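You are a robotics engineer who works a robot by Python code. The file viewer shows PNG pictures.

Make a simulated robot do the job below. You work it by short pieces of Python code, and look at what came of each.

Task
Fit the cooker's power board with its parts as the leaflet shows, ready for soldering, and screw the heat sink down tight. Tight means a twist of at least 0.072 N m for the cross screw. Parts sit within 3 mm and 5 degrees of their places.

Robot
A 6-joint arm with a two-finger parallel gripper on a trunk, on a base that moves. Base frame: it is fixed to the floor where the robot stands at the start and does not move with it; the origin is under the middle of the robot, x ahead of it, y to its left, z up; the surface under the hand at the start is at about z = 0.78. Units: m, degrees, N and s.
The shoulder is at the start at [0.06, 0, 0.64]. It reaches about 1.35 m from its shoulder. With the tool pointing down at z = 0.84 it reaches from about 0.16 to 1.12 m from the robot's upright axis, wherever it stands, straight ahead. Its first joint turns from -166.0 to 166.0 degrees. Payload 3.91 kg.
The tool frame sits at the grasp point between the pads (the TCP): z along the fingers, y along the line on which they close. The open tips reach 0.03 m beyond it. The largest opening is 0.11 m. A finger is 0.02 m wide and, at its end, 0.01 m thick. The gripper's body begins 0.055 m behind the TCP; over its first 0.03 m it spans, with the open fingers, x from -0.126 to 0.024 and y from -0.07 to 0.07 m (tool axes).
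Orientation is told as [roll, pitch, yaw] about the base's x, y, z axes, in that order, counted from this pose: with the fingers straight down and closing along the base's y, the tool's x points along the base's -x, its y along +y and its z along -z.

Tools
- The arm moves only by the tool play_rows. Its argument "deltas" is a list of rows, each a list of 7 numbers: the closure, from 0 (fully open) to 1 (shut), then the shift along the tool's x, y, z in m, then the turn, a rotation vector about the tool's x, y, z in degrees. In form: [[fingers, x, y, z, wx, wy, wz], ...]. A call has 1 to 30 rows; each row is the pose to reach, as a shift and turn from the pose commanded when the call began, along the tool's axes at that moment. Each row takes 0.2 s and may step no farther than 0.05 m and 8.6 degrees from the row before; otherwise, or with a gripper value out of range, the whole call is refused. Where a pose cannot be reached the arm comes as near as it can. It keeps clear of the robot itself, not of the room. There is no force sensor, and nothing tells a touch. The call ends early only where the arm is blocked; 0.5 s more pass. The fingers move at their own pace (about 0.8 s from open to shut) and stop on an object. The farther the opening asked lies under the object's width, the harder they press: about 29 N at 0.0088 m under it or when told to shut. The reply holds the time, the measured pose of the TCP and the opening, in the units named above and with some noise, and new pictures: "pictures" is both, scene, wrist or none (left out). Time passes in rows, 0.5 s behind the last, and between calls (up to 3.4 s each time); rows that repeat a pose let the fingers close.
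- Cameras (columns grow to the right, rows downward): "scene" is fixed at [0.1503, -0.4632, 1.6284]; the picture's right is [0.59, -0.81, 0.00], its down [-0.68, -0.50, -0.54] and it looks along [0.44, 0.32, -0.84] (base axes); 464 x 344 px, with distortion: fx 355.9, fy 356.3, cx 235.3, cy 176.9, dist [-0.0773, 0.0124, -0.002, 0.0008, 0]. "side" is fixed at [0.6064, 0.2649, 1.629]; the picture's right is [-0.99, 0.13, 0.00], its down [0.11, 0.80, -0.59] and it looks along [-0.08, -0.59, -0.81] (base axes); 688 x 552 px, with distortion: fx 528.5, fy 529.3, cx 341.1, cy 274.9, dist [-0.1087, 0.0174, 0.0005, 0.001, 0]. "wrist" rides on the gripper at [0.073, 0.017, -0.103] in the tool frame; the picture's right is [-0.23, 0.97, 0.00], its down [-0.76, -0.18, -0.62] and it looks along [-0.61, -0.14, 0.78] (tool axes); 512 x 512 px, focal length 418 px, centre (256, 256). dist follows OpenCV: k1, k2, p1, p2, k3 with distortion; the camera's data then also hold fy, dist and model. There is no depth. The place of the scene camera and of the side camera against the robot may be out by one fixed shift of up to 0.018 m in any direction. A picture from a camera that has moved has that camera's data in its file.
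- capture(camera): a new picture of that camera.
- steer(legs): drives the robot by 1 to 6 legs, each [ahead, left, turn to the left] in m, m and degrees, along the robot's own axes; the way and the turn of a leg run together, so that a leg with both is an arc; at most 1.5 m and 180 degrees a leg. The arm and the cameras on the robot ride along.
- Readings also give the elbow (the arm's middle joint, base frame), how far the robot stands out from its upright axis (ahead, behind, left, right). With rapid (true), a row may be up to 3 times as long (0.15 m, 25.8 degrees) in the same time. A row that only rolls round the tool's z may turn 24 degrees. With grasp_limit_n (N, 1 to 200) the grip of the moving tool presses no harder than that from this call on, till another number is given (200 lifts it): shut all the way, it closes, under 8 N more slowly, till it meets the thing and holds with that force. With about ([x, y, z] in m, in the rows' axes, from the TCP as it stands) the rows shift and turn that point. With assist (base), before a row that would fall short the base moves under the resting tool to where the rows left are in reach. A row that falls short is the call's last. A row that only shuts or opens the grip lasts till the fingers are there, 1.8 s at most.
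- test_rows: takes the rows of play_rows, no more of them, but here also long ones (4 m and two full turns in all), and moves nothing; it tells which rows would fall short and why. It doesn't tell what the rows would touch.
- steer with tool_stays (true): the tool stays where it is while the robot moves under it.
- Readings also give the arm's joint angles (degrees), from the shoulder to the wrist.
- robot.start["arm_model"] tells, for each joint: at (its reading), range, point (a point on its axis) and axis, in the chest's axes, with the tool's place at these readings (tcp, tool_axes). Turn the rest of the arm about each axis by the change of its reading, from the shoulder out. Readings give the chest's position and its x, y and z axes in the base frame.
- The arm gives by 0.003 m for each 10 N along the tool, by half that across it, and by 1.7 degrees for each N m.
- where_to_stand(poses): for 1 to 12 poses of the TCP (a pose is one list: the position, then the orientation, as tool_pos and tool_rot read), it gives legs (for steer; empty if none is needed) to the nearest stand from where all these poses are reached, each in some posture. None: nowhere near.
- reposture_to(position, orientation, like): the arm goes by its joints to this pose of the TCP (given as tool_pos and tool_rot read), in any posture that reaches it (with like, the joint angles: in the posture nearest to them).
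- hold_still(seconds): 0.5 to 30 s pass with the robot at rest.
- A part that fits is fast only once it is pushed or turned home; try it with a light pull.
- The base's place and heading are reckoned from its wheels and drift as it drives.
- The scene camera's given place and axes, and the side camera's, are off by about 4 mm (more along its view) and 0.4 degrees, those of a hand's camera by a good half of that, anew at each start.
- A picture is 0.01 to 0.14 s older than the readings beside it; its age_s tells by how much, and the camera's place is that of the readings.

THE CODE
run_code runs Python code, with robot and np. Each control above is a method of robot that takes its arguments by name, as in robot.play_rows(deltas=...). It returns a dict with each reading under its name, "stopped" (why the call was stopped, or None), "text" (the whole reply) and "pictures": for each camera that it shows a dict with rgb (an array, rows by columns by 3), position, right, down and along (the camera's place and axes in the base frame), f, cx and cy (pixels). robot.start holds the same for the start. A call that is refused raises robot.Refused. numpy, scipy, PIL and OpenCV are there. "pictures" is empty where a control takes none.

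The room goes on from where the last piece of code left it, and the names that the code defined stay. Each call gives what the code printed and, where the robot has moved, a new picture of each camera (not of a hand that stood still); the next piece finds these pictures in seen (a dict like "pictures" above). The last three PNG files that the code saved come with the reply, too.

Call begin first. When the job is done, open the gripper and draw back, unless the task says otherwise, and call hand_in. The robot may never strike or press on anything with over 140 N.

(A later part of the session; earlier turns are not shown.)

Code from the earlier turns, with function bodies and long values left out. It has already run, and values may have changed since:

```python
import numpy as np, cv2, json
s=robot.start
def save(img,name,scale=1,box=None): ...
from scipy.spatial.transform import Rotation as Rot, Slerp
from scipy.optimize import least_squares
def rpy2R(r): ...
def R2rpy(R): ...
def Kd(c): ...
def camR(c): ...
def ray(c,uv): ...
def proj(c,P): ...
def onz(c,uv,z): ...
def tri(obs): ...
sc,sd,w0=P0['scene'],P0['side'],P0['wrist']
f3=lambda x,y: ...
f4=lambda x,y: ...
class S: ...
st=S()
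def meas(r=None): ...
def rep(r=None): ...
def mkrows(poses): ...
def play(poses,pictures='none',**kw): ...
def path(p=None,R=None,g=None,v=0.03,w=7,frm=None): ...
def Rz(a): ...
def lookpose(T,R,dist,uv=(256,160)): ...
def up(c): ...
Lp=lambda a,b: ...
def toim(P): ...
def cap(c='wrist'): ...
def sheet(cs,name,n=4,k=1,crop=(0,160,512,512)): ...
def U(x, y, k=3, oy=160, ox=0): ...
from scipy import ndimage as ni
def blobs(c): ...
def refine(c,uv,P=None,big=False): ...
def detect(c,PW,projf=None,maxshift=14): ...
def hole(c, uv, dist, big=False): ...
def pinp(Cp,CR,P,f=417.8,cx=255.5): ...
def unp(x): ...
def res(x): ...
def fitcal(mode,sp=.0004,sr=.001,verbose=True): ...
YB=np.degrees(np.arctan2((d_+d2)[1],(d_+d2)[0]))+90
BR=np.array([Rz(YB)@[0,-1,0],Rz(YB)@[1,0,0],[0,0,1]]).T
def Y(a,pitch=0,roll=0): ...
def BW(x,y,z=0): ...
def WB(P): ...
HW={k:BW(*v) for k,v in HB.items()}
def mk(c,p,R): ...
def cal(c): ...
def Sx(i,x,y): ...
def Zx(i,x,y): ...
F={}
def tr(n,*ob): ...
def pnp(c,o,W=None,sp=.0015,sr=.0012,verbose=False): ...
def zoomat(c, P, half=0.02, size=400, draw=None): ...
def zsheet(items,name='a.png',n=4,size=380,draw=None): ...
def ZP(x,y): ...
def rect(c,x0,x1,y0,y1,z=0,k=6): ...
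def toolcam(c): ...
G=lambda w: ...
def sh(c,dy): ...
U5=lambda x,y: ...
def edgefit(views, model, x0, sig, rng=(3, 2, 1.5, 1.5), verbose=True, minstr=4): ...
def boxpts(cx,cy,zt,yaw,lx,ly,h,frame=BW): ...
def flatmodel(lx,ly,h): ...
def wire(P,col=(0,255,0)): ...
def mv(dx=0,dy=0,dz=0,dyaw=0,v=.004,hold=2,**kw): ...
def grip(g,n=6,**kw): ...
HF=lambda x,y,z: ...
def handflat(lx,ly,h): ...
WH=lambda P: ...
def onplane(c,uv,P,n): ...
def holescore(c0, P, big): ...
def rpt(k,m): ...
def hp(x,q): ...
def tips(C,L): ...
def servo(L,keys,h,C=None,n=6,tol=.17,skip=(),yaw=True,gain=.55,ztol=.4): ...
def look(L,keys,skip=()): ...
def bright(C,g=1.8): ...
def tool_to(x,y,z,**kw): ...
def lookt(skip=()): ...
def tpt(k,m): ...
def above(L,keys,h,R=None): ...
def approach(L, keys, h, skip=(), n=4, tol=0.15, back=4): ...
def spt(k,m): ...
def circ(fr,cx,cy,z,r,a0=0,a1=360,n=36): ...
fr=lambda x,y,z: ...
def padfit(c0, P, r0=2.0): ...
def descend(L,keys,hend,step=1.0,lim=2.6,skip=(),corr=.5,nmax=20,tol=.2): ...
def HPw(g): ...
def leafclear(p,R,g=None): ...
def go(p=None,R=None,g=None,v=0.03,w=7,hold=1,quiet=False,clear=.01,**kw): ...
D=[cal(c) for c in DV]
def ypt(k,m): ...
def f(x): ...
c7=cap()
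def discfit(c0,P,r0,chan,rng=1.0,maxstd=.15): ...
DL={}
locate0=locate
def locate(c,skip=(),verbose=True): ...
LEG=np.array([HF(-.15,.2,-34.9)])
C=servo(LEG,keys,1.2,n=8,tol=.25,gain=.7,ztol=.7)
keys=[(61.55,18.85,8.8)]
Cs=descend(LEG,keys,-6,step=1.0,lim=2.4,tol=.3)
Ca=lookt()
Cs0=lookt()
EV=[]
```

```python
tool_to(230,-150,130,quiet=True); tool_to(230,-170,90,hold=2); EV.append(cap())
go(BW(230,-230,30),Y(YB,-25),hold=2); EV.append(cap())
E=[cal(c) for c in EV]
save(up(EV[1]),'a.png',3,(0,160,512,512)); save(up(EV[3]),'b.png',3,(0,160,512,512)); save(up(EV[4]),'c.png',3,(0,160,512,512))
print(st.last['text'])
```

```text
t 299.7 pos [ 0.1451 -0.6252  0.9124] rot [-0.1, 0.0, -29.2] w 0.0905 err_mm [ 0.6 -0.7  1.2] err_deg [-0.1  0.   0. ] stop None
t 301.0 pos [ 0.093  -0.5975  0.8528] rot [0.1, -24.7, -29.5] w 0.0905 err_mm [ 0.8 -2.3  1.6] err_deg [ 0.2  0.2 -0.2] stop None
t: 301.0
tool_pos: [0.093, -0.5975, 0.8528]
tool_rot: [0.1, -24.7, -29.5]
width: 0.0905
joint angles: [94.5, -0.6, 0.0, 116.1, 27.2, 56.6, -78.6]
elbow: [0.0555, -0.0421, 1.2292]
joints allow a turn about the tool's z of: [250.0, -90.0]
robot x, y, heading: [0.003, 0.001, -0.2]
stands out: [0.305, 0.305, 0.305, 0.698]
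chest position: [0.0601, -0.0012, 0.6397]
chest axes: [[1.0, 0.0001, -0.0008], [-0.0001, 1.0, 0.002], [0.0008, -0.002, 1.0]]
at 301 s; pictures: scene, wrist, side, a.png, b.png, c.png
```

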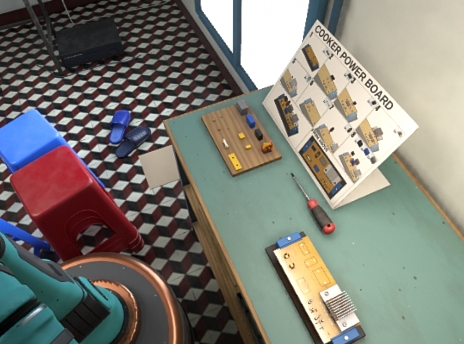

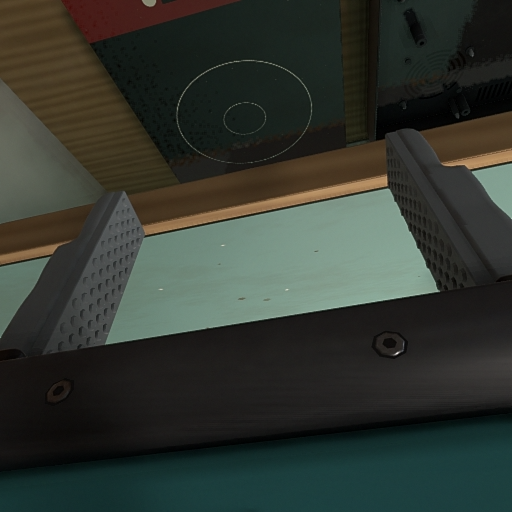

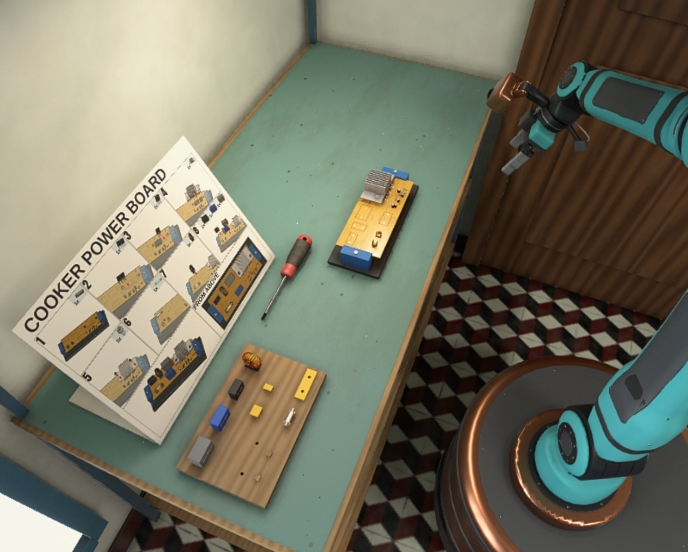

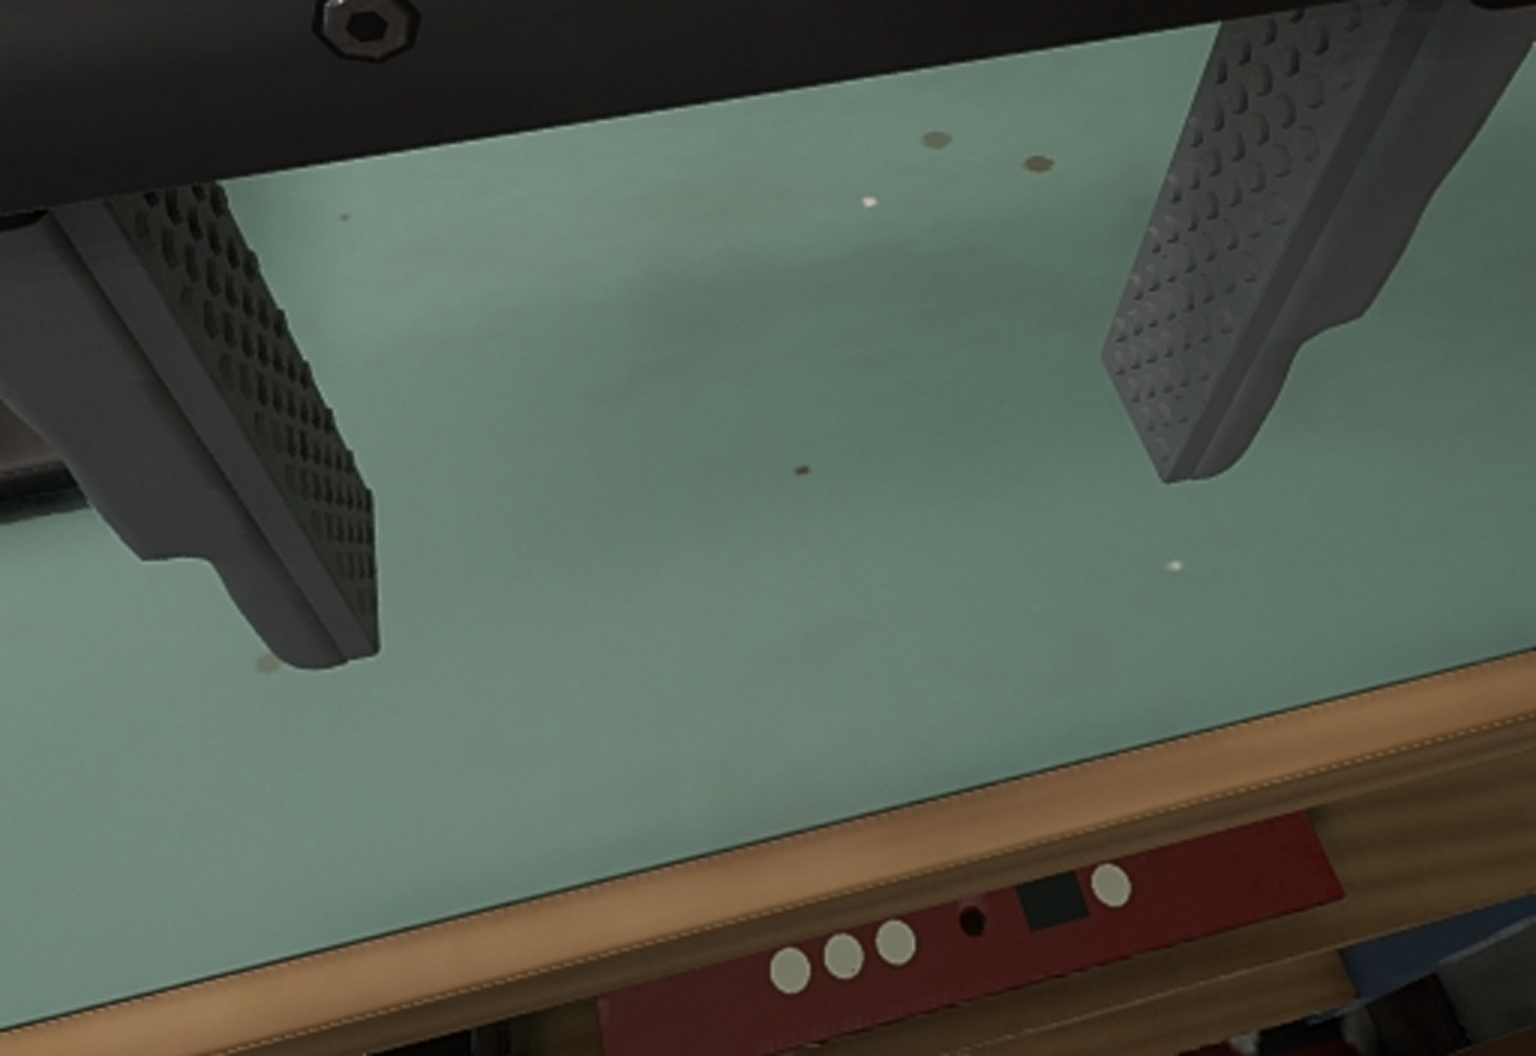

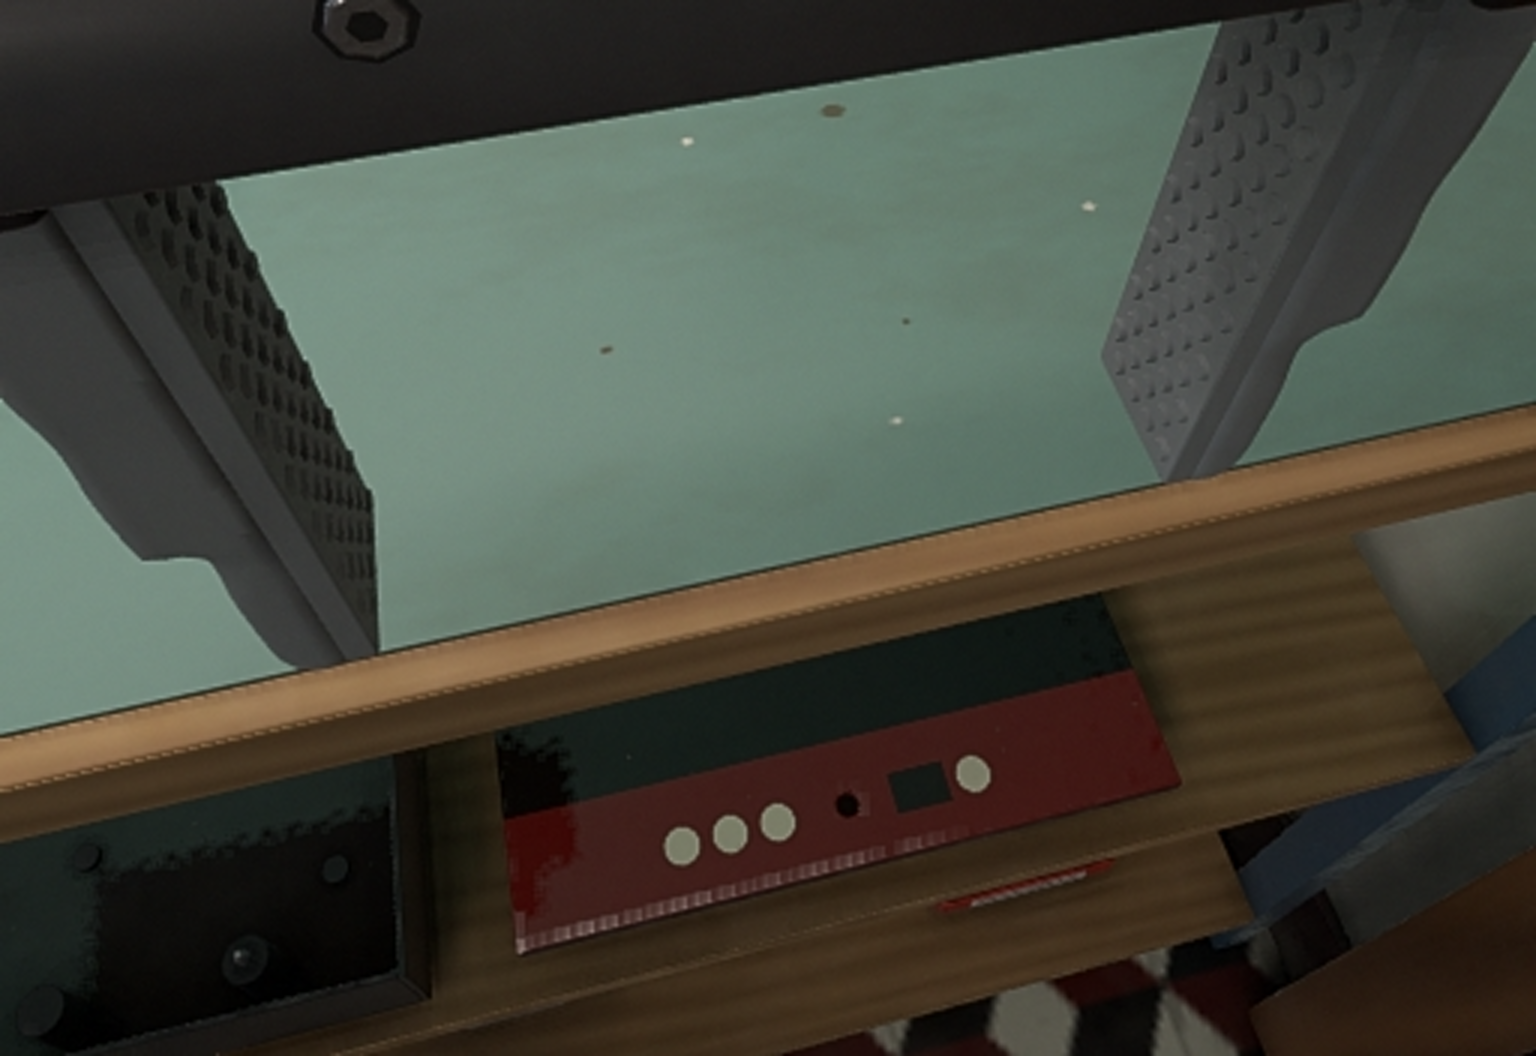

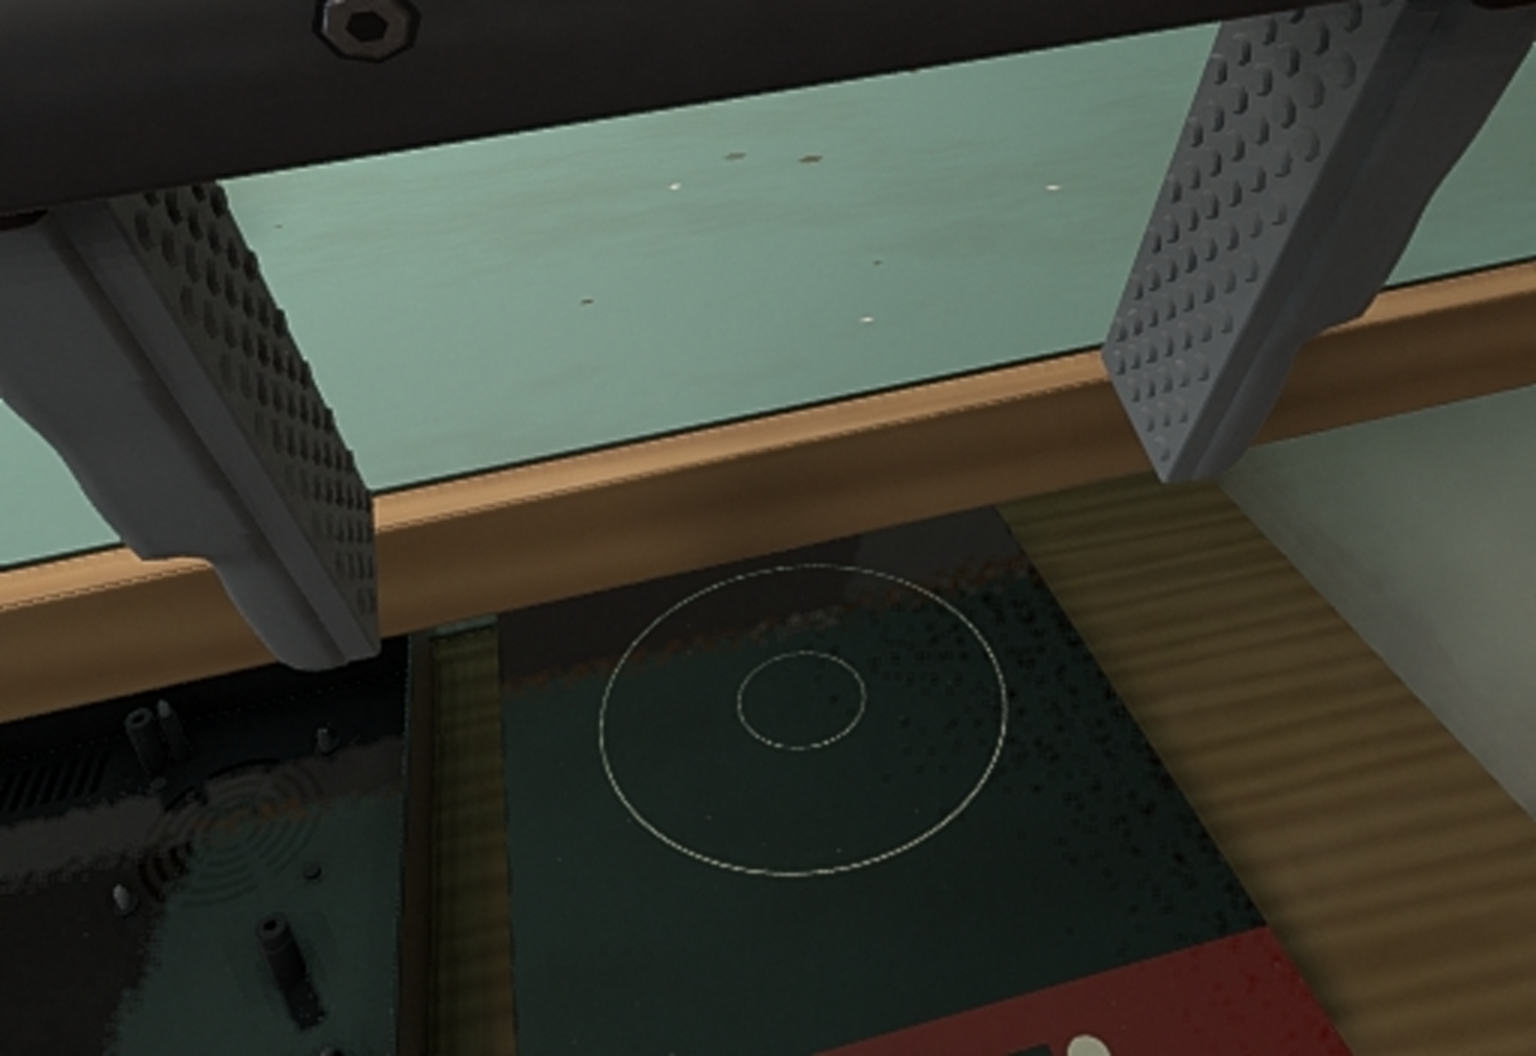

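```python
def Ex(i,x,y): return (E[i],U(x,y))
tr('spotA',Ex(1,801,470),Ex(3,606,350),Ex(4,587,301),(E[0],U(285,284,1)))
tr('spotB',Ex(1,1175,566),Ex(3,896,420),Ex(4,867,320),(E[0],U(398,319,1)))
tr('btn',Ex(1,1111,885),Ex(3,973,774),Ex(4,1086,1052))
ZT=F['spotA'][2]
for i,q,dz in [(1,(0,1030),0),(1,(1535,648),0),(3,(0,737),0),(3,(1535,404),0),(1,(250,1046),-.001),(1,(1535,716),-.001),(3,(0,790),-.001),(3,(1535,447),-.001),(4,(380,530),-.001)]: print(i,q,WB(onz(E[i],U(*q),ZT+dz)))
am=s['arm_model']; CH=np.array(s['chest position']); CA=np.array(s['chest axes']).T
JI=[0,1,3,4,5,6]
def fk(q,full=False):
    Rm=np.eye(3);t=np.zeros(3);pts=[]
    for i in range(7):
        P=np.array(am['point'][i]); pts.append(CH+CA@(Rm@P+t))
        if i==2: continue
        r=Rot.from_rotvec(np.array(am['axis'][i])*np.radians(q[i]-am['at'][i])).as_matrix()
        t=Rm@(P-r@P)+t; Rm=Rm@r
    p=CH+CA@(Rm@am['tcp']+t); R=CA@Rm@np.array(am['tool_axes']).T
    return (p,R,np.array(pts)) if full else (p,R)
def ik(p,R,q0):
    q0=np.array(q0,float)
    def f(x):
        q=q0.copy(); q[JI]=x; a,b=fk(q); return np.r_[(a-p)*5,Rot.from_matrix(b@R.T).as_rotvec()]
    so=least_squares(f,q0[JI],method='lm'); q=q0.copy(); q[JI]=so.x; return q,np.abs(so.fun).max()
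print(fk(st.last['joint angles'])[0],st.p)
def HR(tilt=5,head=0): # tool z along board +y (tilted down), camera up
    z=BR@Rz(head)@np.array([0,np.cos(np.radians(tilt)),-np.sin(np.radians(tilt))]); x=np.array([0,0,1.])-z*z[2]; x/=np.linalg.norm(x)
    return np.array([x,np.cross(z,x),z]).T
for xx in (170,230,290):
    for q0 in ([90,0,0,130,70,80,60],[90,0,0,130,70,80,-120],[90,0,0,130,-110,-80,-60]):
        q,e=ik(BW(xx,-100,-25),HR(),q0); print(xx,np.round(q,1),round(e,4),np.round(WB(fk(q,True)[2][[3,5]])))
```

```text
spotA [ 0.2403 -0.6618  0.7811] [215.7 -68.2 -40.1] [0.7, 1.3, 1.1, 0.6]
spotB [ 0.1819 -0.697   0.7811] [ 275.  -102.   -40.1] [0.6, 1.1, 1.2, 0.5]
btn [ 0.1557 -0.7523  0.48  ] [ 336.   -97.8 -341.2] [0.5, 1.2, 1.2]
1 (0, 1030) [  83.9976 -129.4062  -40.0595]
1 (1535, 648) [ 327.9808 -129.5961  -40.0595]
3 (0, 737) [  93.5748 -130.7486  -40.0595]
3 (1535, 404) [ 415.5928 -131.2458  -40.0595]
1 (250, 1046) [ 117.7324 -139.2667  -41.0595]
1 (1535, 716) [ 321.6683 -139.6223  -41.0595]
3 (0, 790) [  94.3801 -140.3995  -41.0595]
3 (1535, 447) [ 409.6824 -140.6754  -41.0595]
4 (380, 530) [ 170.3878 -141.6609  -41.0595]
[ 0.0915 -0.5947  0.8537] [ 0.0922 -0.5952  0.8512]
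170 [ 90.3   8.7   0.  133.6 110.6  68.7  35. ] 0.0 [[-155. -483.  398.]
 [ 170. -304.   -7.]]
170 [ 90.3   8.7   0.  133.6 110.6  68.7  35. ] 0.0 [[-155. -483.  398.]
 [ 170. -304.   -7.]]
170 [  90.3    8.7    0.   133.6  -69.4  -68.7 -145. ] 0.0 [[-155. -483.  398.]
 [ 170. -304.   -7.]]
230 [ 93.3  12.8   0.  127.8 107.4  69.9  37.4] 0.0 [[-114. -472.  387.]
 [ 230. -304.   -7.]]
230 [ 93.3  12.8   0.  127.8 107.4  69.9  37.4] 0.0 [[-114. -472.  387.]
 [ 230. -304.   -7.]]
230 [  93.3   12.9    0.   127.8  -72.6  -69.9 -142.6] 0.0 [[-114. -472.  387.]
 [ 230. -304.   -7.]]
290 [ 95.8  17.    0.  121.6 104.7  70.8  40. ] 0.0 [[ -74. -462.  372.]
 [ 290. -304.   -7.]]
290 [ 95.8  17.    0.  121.6 104.7  70.8  40. ] 0.0 [[ -74. -462.  372.]
 [ 290. -304.   -7.]]
290 [  95.8   17.     0.   121.6  -75.3  -70.9 -140. ] 0.0 [[ -74. -462.  372.]
 [ 290. -304.   -7.]]
at 301 s; pictures: none, as the robot has not moved
```

```python
go(BW(230,-170,130),Y(YB),quiet=True); go(BW(-60,40,130),Y(YB+60),g=G(.05),quiet=True); go(BW(-190,110,90),Y(YB+90),quiet=True); tool_to(-190,121,55,hold=2); c1=cap(); C1=cal(c1)
print(leafclear(BW(-190,121,-6),st.R))
DP=[(0,0),(3,2),(6,3),(103,3)]
zsheet([(C1,BW(-200,121,-24),.07)],n=1,size=1000,draw=[(np.array([BW(-344.7,123.9,-36),BW(-140,121,-23)]),(0,255,0)),(BW(-190,121-17,-23.5),(255,255,0)),(BW(-190,121+17,-23.5),(255,255,0))])
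```

```text
t 307.9 pos [ 0.6038 -0.3986  0.8774] rot [0.3, 0.1, 60.8] w 0.0504 err_mm [0.2 1.6 1.2] err_deg [0.1 0.3 0. ] stop None
0.01251318187436358
at 308 s; pictures: scene, wrist, side, a.png
```

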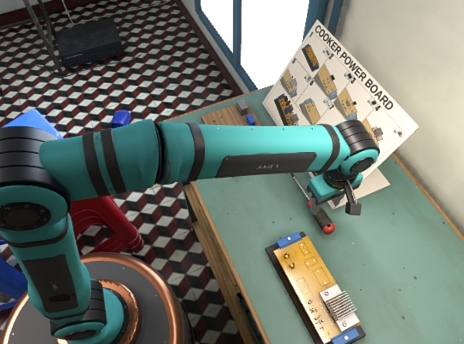

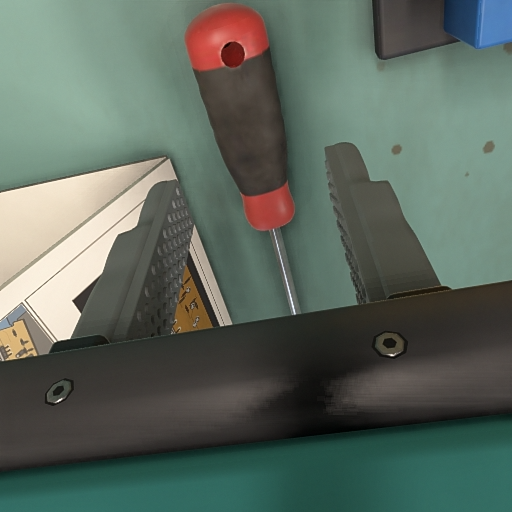

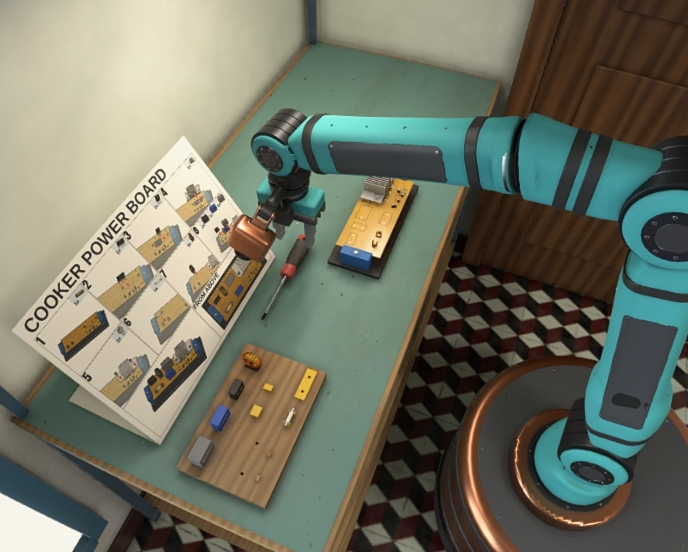

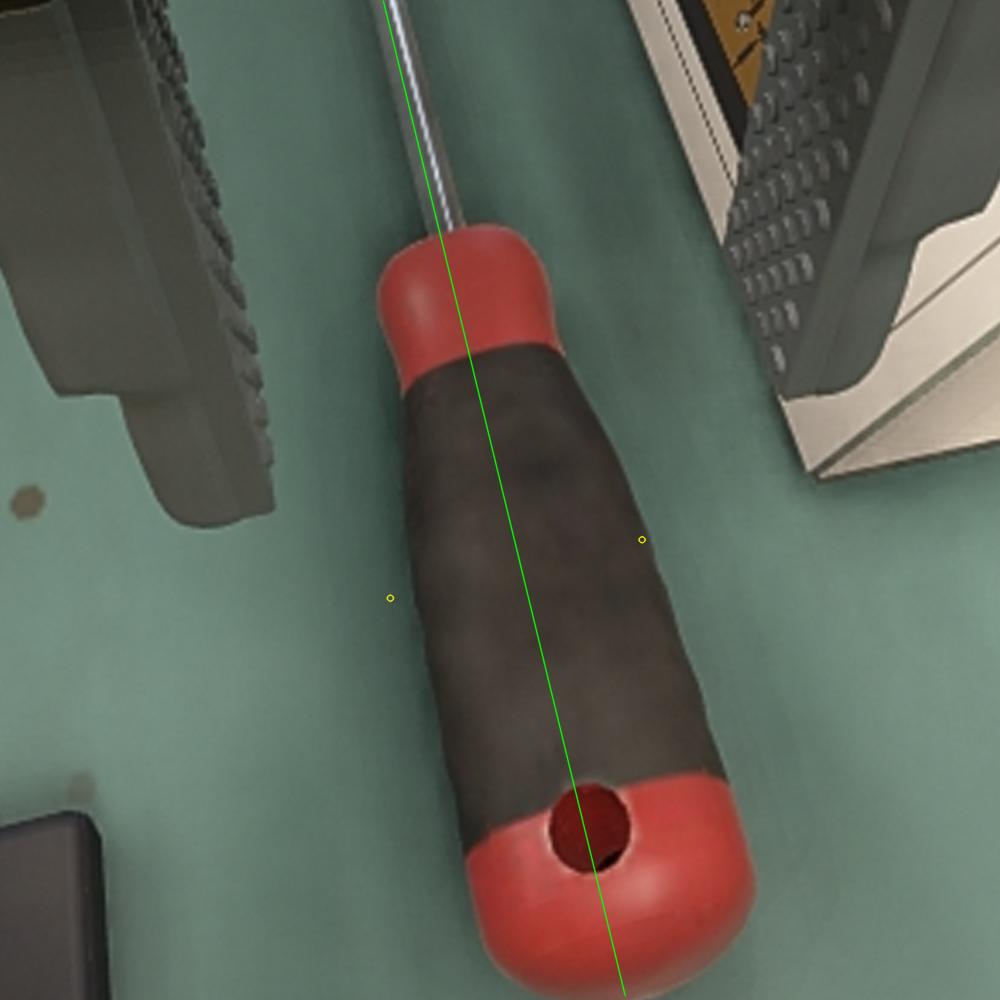

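```python
def sil(c,A,B,ss,rmax):
    # outline points on both sides of the axis A->B, where the green mat gives way to the tool
    im=cv2.GaussianBlur(c['rgb'].astype(np.float32),(0,0),.5); gr=(im[...,1]-im[...,0])/(im.sum(2)+20)
    d=(B-A)/np.linalg.norm(B-A); out=[]
    for s_ in ss:
        P=A+d*s_/1000; n=np.cross(d,P-c['position']); n/=np.linalg.norm(n); r0=rmax(s_)
        for sg in (-1,1):
            rr=np.arange(max(0,r0-5),r0+5,.05); uv=pinp(c['position'],camR(c),P+np.outer(rr*sg/1000,n))
            if uv.min()<2 or uv.max()>509: continue
            v=ni.map_coordinates(gr,[uv[:,1],uv[:,0]],order=1); hi=np.median(v[-20:]); lo=np.median(v[:20])
            if hi<.04 or hi-lo<.035: continue
            j=np.nonzero(v<(hi+max(lo,-.02))/2)[0]
            if len(j): out.append(uv[j[-1]])
    return out
def sr(c,uv,A,B):
    o,v=ray(c,uv); d=(B-A)/np.linalg.norm(B-A); n=np.cross(d,v); n/=np.linalg.norm(n)
    t=np.linalg.lstsq(np.array([d,-v]).T,o-A,rcond=None)[0]
    return t[0]*1000,abs((o-A)@n)*1000
KN=np.array([105,110,116,124,135,145,155,170,185,195.]); PR=np.array([11.5,13,12.5,12,14,15.5,16,16,16.3,16.])
prof=lambda s_: 3. if s_<100 else np.interp(s_,KN,PR)
A,B=BW(-344.7,124.5,-36),BW(-140,122.5,-23.5)
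vs=[D[0],D[1],D[2],C1]
ss=np.r_[np.arange(20,96,4),np.arange(108,195,2.5)]
ob=[(i,uv) for i,c in enumerate(vs) for uv in sil(c,A,B,ss,prof)]
def f(x):
    r=[]
    for i,uv in ob:
        sh_=BR@x[15+3*i:18+3*i]/1000
        s_,rr=sr(vs[i],uv,BW(-344.7,x[0],x[1])+sh_,BW(-140,x[2],x[3])+sh_)
        r.append((rr-(x[4] if s_<100 else np.interp(s_,KN,x[5:15])))/.25)
    return np.r_[r,x[15:]/.4]
so=least_squares(f,np.r_[124.5,-36,122.5,-23.5,3,PR,np.zeros(12)],loss='soft_l1'); print(so.x,np.median(abs(so.fun))*.25,len(ob))
PR=so.x[5:15].copy(); DRV0=(BW(-344.7,*so.x[:2]),BW(-140,*so.x[2:4]))
print('end',sr(D[1],np.array([155.5,164]),*DRV0),sr(D[2],np.array([121.,186]),*DRV0),'tip',sr(D[2],np.array([468.,103]),*DRV0))
```

```text
[123.5931 -32.8011 121.1389 -16.0907   2.9738  12.6402  13.8022  13.2891  12.3997  12.6944  14.7329  15.1929  15.2761  15.2532  16.7731  -0.0279
  -0.6073  -0.2125  -1.9399   0.1115   0.153   -0.3862  -0.1422  -0.0146   0.0244   0.8337   0.06  ] 0.14173209544006848 419
end (np.float64(203.8570528428965), np.float64(2.148589005842563)) (np.float64(205.1916481362388), np.float64(1.5915955444414895)) tip (np.float64(0.616802543156744), np.float64(0.7000567227412631))
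at 308 s; pictures: none, as the robot has not moved
```

```python
PICK=(-188,122.4,-4.5)
go(BW(PICK[0],PICK[1],25),Y(YB+89.4),g=G(.044),v=.008,hold=2); tool_to(*PICK,v=.005,hold=2); c4=cap()
grip(G(.02),8,grasp_limit_n=25); c5=cap(); PICKP,PICKR=st.p.copy(),st.R.copy()
mv(0,0,10,v=.003); mv(0,-20,60,v=.012); c6=cap()
sheet([c4,c5,c6],'a.png',3)
```

```text
t 309.2 pos [ 0.6044 -0.4013  0.8465] rot [0.0, -0.3, 60.3] w 0.0449 err_mm [0.5 1.3 0.3] err_deg [ 0.3 -0.1  0.1] stop None
t 311.0 pos [ 0.6039 -0.4006  0.8181] rot [0.0, -0.3, 60.3] w 0.0449 err_mm [0.  2.  1.4] err_deg [ 0.3 -0.1  0.1] stop None
t 313.1 pos [ 0.6037 -0.4008  0.8184] rot [0.0, -0.4, 60.2] w 0.0324 err_mm [-0.2  1.8  1.7] err_deg [ 0.3 -0.2  0. ] stop None
t 314.4 pos [ 0.6039 -0.4035  0.8283] rot [0.0, -0.1, 60.3] w 0.0324 err_mm [ 0.  -0.9  1.6] err_deg [ 0.1 -0.   0.1] stop None
t 316.2 pos [ 0.5875 -0.392   0.8851] rot [0.0, -0.1, 60.3] w 0.0324 err_mm [ 1.1  0.9 -1.6] err_deg [ 0.1 -0.   0.1] stop None
at 316 s; pictures: scene, wrist, side, a.png
```

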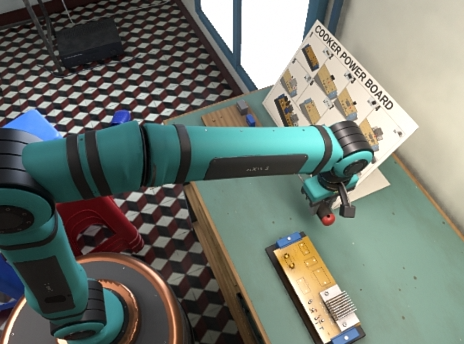

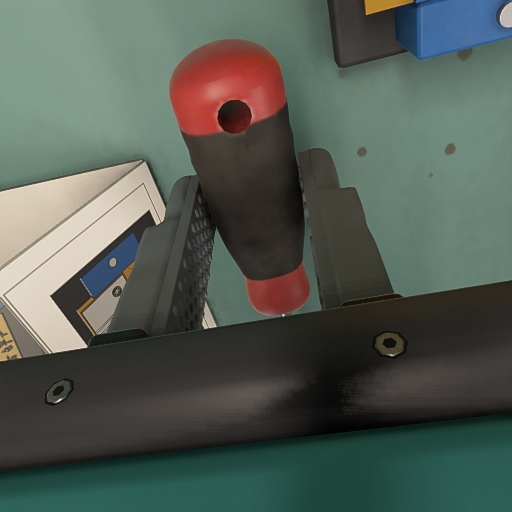

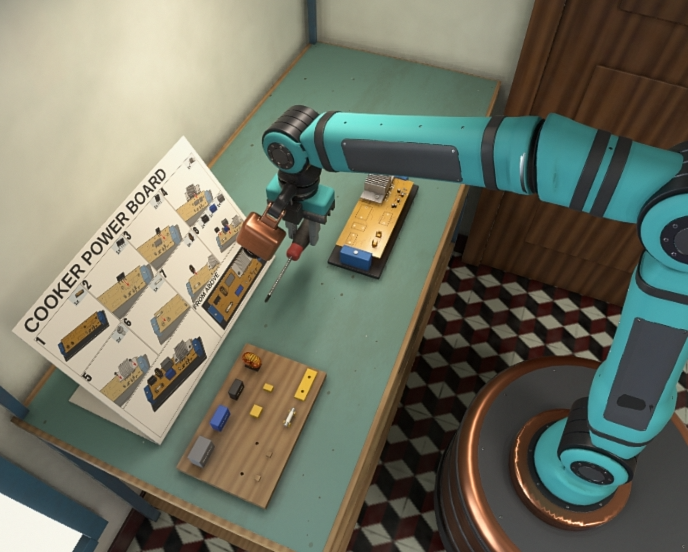

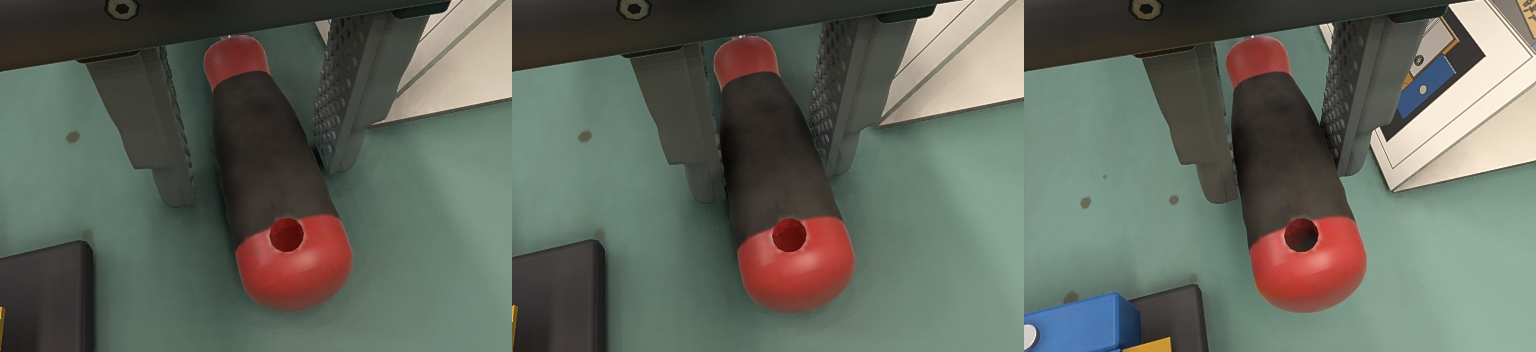

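```python
tool_to(-188,80,135,quiet=True); tool_to(230,20,135,quiet=True); go(BW(230,-40,120),Y(YB),quiet=True)
tool_to(230,-84,20,v=.015,hold=2); c6=cap()
tool_to(230,-84,0,v=.004,hold=2); c7=cap(); tool_to(230,-84,-5.6,v=.002,hold=2); c8=cap()
sheet([c6,c7,c8],'a.png',3)
```

```text
t 325.7 pos [ 0.2186 -0.6638  0.8416] rot [-0.1, 0.1, -29.4] w 0.0324 err_mm [-1.   2.7  0.4] err_deg [-0.   0.1 -0.2] stop None
t 327.2 pos [ 0.2181 -0.6669  0.8228] rot [-0.1, 0.1, -29.4] w 0.0324 err_mm [-1.5 -0.4  1.6] err_deg [-0.   0.1 -0.2] stop None
t 328.3 pos [ 0.2199 -0.6658  0.8178] rot [-0.3, -0.3, -29.4] w 0.0324 err_mm [0.3 0.7 2.2] err_deg [-0.4 -0.1 -0.2] stop None
at 328 s; pictures: scene, wrist, side, a.png
```

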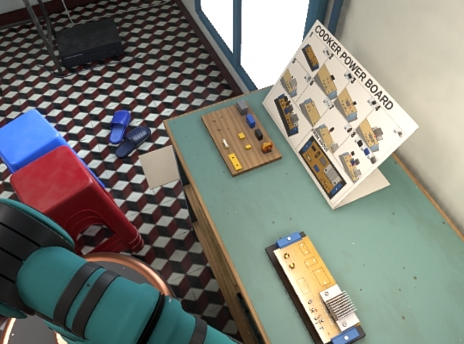

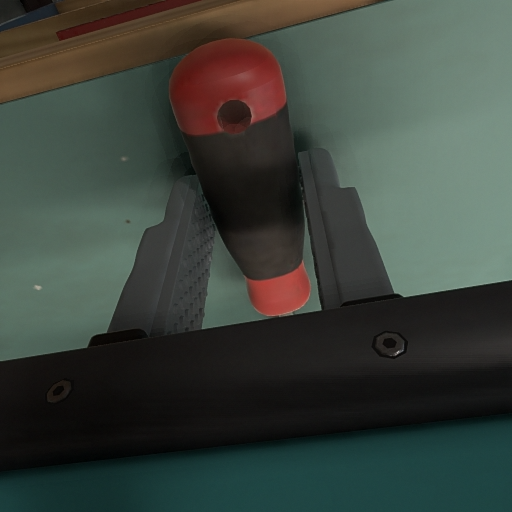

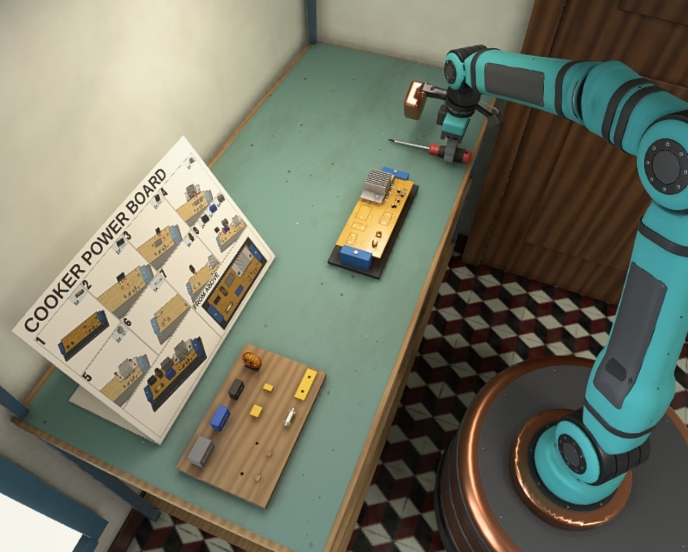

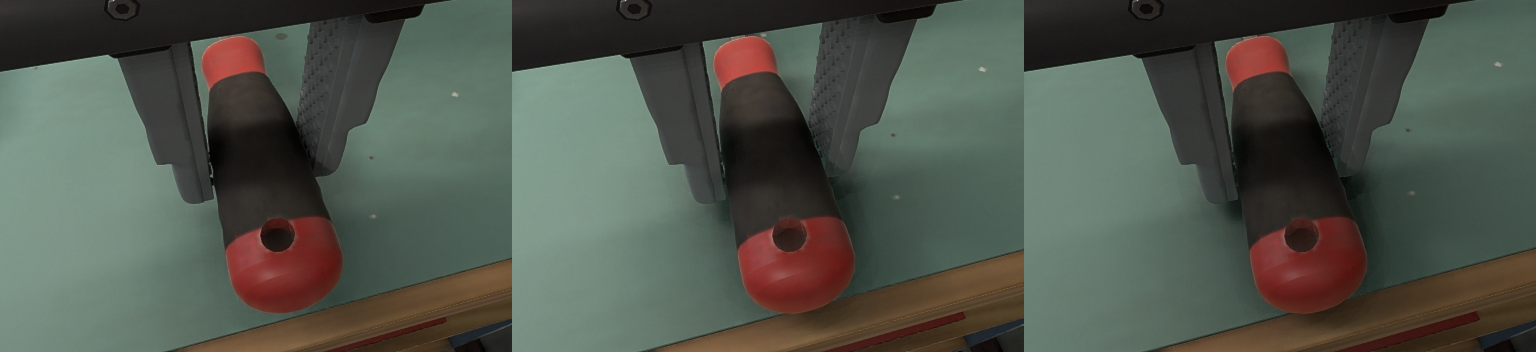

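```python
grip(G(.040),6); ca=cap(); st.last=robot.hold_still(seconds=2); cb=cap(); grip(G(.06),4)
tool_to(230,-84,60,v=.012,quiet=True)
DV2=[]
for (q,yaw,pitch,d) in [((230,-60,-25),YB,0,.26),((230,-35,-25),YB-77,-15,.27),((230,-35,-25),YB+45,0,.27),((230,-35,-25),YB+103,-15,.27),((230,-35,-25),YB+103,10,.27)]:
    R=Y(yaw,pitch); p=lookpose(BW(*q),R,d,uv=(256,110)); print(WB(p))
    assert WB(p)[2]>60
    go(p,R,g=0,hold=2); DV2.append(cap())
sheet([cb]+DV2,'a.png',3)
```

```text
t 329.9 pos [ 0.2209 -0.6654  0.8156] rot [-0.1, 0.2, -29.4] w 0.0398 err_mm [1.3 1.1 0. ] err_deg [ 0.   0.2 -0.2] stop None
t 333.1 pos [ 0.2211 -0.6654  0.8152] rot [0.0, 0.4, -29.4] w 0.0597 err_mm [ 1.5  1.1 -0.4] err_deg [ 0.2  0.3 -0.2] stop None
[227.2312 -71.0774 117.235 ]
t 335.6 pos [ 0.2312 -0.6698  0.9388] rot [-0.3, 0.1, -29.4] w 0.1098 err_mm [-1.   0.6  0.4] err_deg [-0.2  0.2 -0.2] stop None
[177.4887 -43.5012 117.7952]
t 338.8 pos [ 0.2801 -0.6389  0.9408] rot [-0.2, -14.9, -106.0] w 0.1098 err_mm [-0.5  1.6  1.8] err_deg [0.1 0.2 0.2] stop None
[237.624  -47.6149 126.6671]
t 342.8 pos [ 0.2482 -0.6892  0.9488] rot [0.2, -0.1, 15.6] w 0.1098 err_mm [0.6 1.8 0.9] err_deg [ 0.2 -0.  -0.2] stop None
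[282.5113 -26.4988 117.7952]
t 345.5 pos [ 0.2447 -0.7393  0.9386] rot [-0.1, -15.0, 73.7] w 0.1098 err_mm [ 0.6  1.1 -0.4] err_deg [-0.  -0.1 -0.1] stop None
[218.8646 -41.1927 126.848 ]
t 347.0 pos [ 0.2627 -0.6774  0.9496] rot [0.1, 9.9, 73.7] w 0.1098 err_mm [0.3 0.3 1.6] err_deg [ 0.1  0.1 -0.1] stop None
at 347 s; pictures: scene, wrist, side, a.png
```

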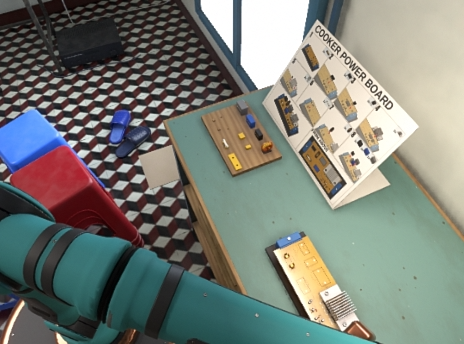

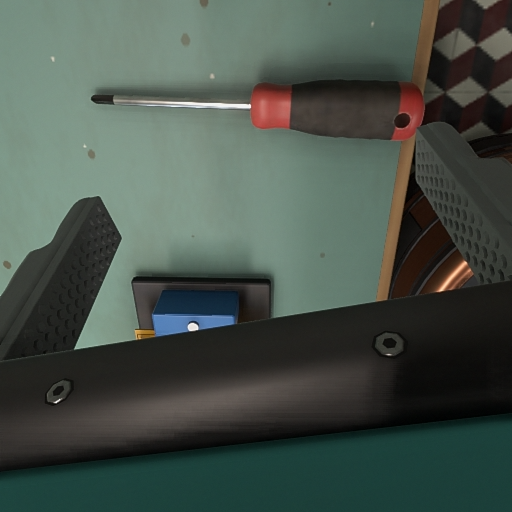

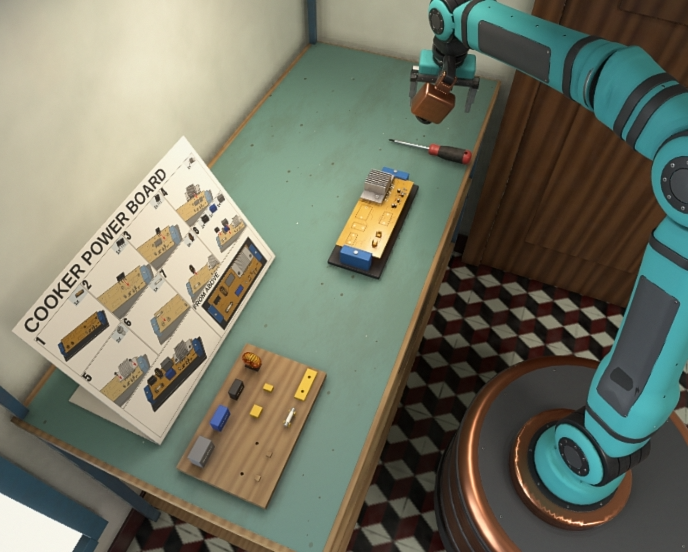

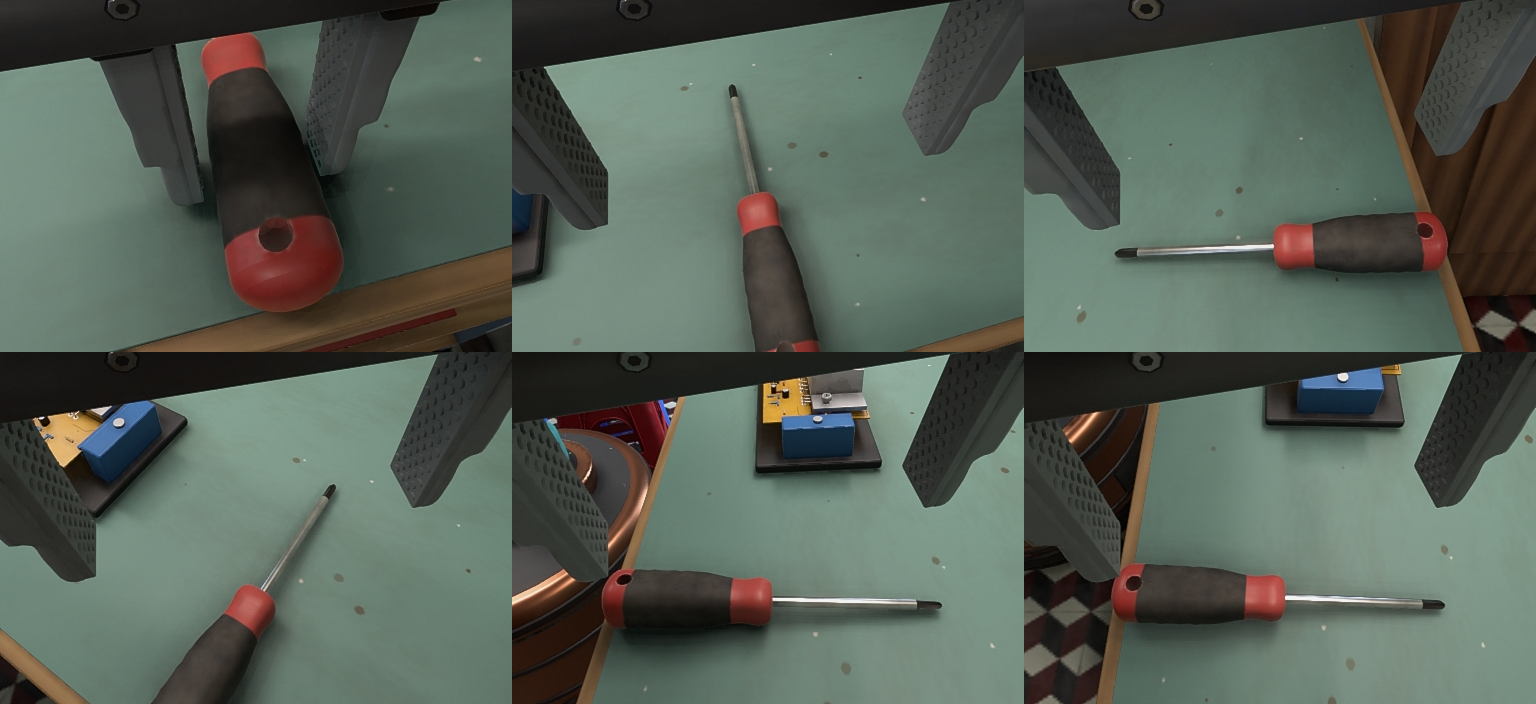

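```python
D2=[cal(c) for c in DV2]
def Dx(i,x,y): return (D2[i],U(x%512,y%352,1))
tr('tip2',Dx(0,732,84),Dx(1,1115,254),Dx(2,334,485),Dx(3,942,605),Dx(4,1445,605))
tr('neck2',Dx(1,1275,247),Dx(3,772,602),Dx(4,1285,598))
tr('hole2',Dx(1,1425,231),Dx(3,624,580),Dx(4,1134,583))
A=F['tip2']; B=A+(F['neck2']-A)*2
def fitaxis(vs,A,B,it=2):
    global PR
    for k in range(it):
        ob=[(i,uv) for i,c in enumerate(vs) for uv in sil(c,A,B,ss,prof)]
        a,b=WB(A),WB(B)
        def f(x):
            r=[]
            for i,uv in ob:
                sh_=BR@x[15+3*i:18+3*i]/1000
                s_,rr=sr(vs[i],uv,BW(x[0],a[1],x[1])+sh_,BW(x[2],b[1],x[3])+sh_)
                r.append((rr-(x[4] if s_<100 else np.interp(s_,KN,x[5:15])))/.25)
            return np.r_[r,x[15:]/.15]
        so=least_squares(f,np.r_[a[0],a[2],b[0],b[2],3,PR,np.zeros(3*len(vs))],loss='soft_l1'); x=so.x
        A,B=BW(x[0],a[1],x[1]),BW(x[2],b[1],x[3]); PR=x[5:15].copy()
        print(WB(A),WB(B),x[4:15],np.median(abs(so.fun))*.25,len(ob))
    return A,B
A,B=fitaxis(D2,A,B); d_=BR.T@(A-B)/np.linalg.norm(A-B); print(d_,np.degrees(np.arcsin(d_[2])),np.degrees(np.arctan2(-d_[0],d_[1])))
print('end',sr(*Dx(1,1447,240),A,B),sr(*Dx(3,602,599),A,B),sr(*Dx(4,1112,592),A,B))
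zsheet([(D2[i],(A+B)/2,.12) for i in (1,3)]+[(D2[i],A,.015) for i in (1,4)],n=2,size=750,draw=[(np.array([A,B]),(0,255,0))])
```

```text
tip2 [ 0.3531 -0.7454  0.7857] [233.6  71.1 -35.5] [1.9, 1.4, 1.0, 0.4, 0.1]
neck2 [ 0.2645 -0.6924  0.7909] [230.6 -32.2 -30.3] [0.8, 0.4, 1.2]
hole2 [ 0.1902 -0.6447  0.8104] [ 225.3 -120.3  -10.8] [0.2, 0.5, 0.7]
[233.6522  71.0597 -34.8057] [ 227.4291 -135.4211  -22.6507] [ 2.7601 12.785  14.3645 13.7977 13.0736 13.3556 15.3204 15.8192 15.9989 15.9985 18.1993] 0.21118972317724372 471
[233.6872  71.0597 -34.504 ] [ 227.4236 -135.4211  -22.6885] [ 2.7057 12.8362 14.3516 13.7784 13.0589 13.3325 15.3036 15.8013 15.9931 16.0255 18.0825] 0.2301825813545033 478
[ 0.0303  0.9979 -0.0571] -3.2735721015831274 -1.7375309160477876
end (np.float64(207.18505703216385), np.float64(0.48180433263155265)) (np.float64(208.0378319696584), np.float64(1.949882244454126)) (np.float64(206.91502453323633), np.float64(0.9120086266188552))
at 347 s; pictures: a.png
```

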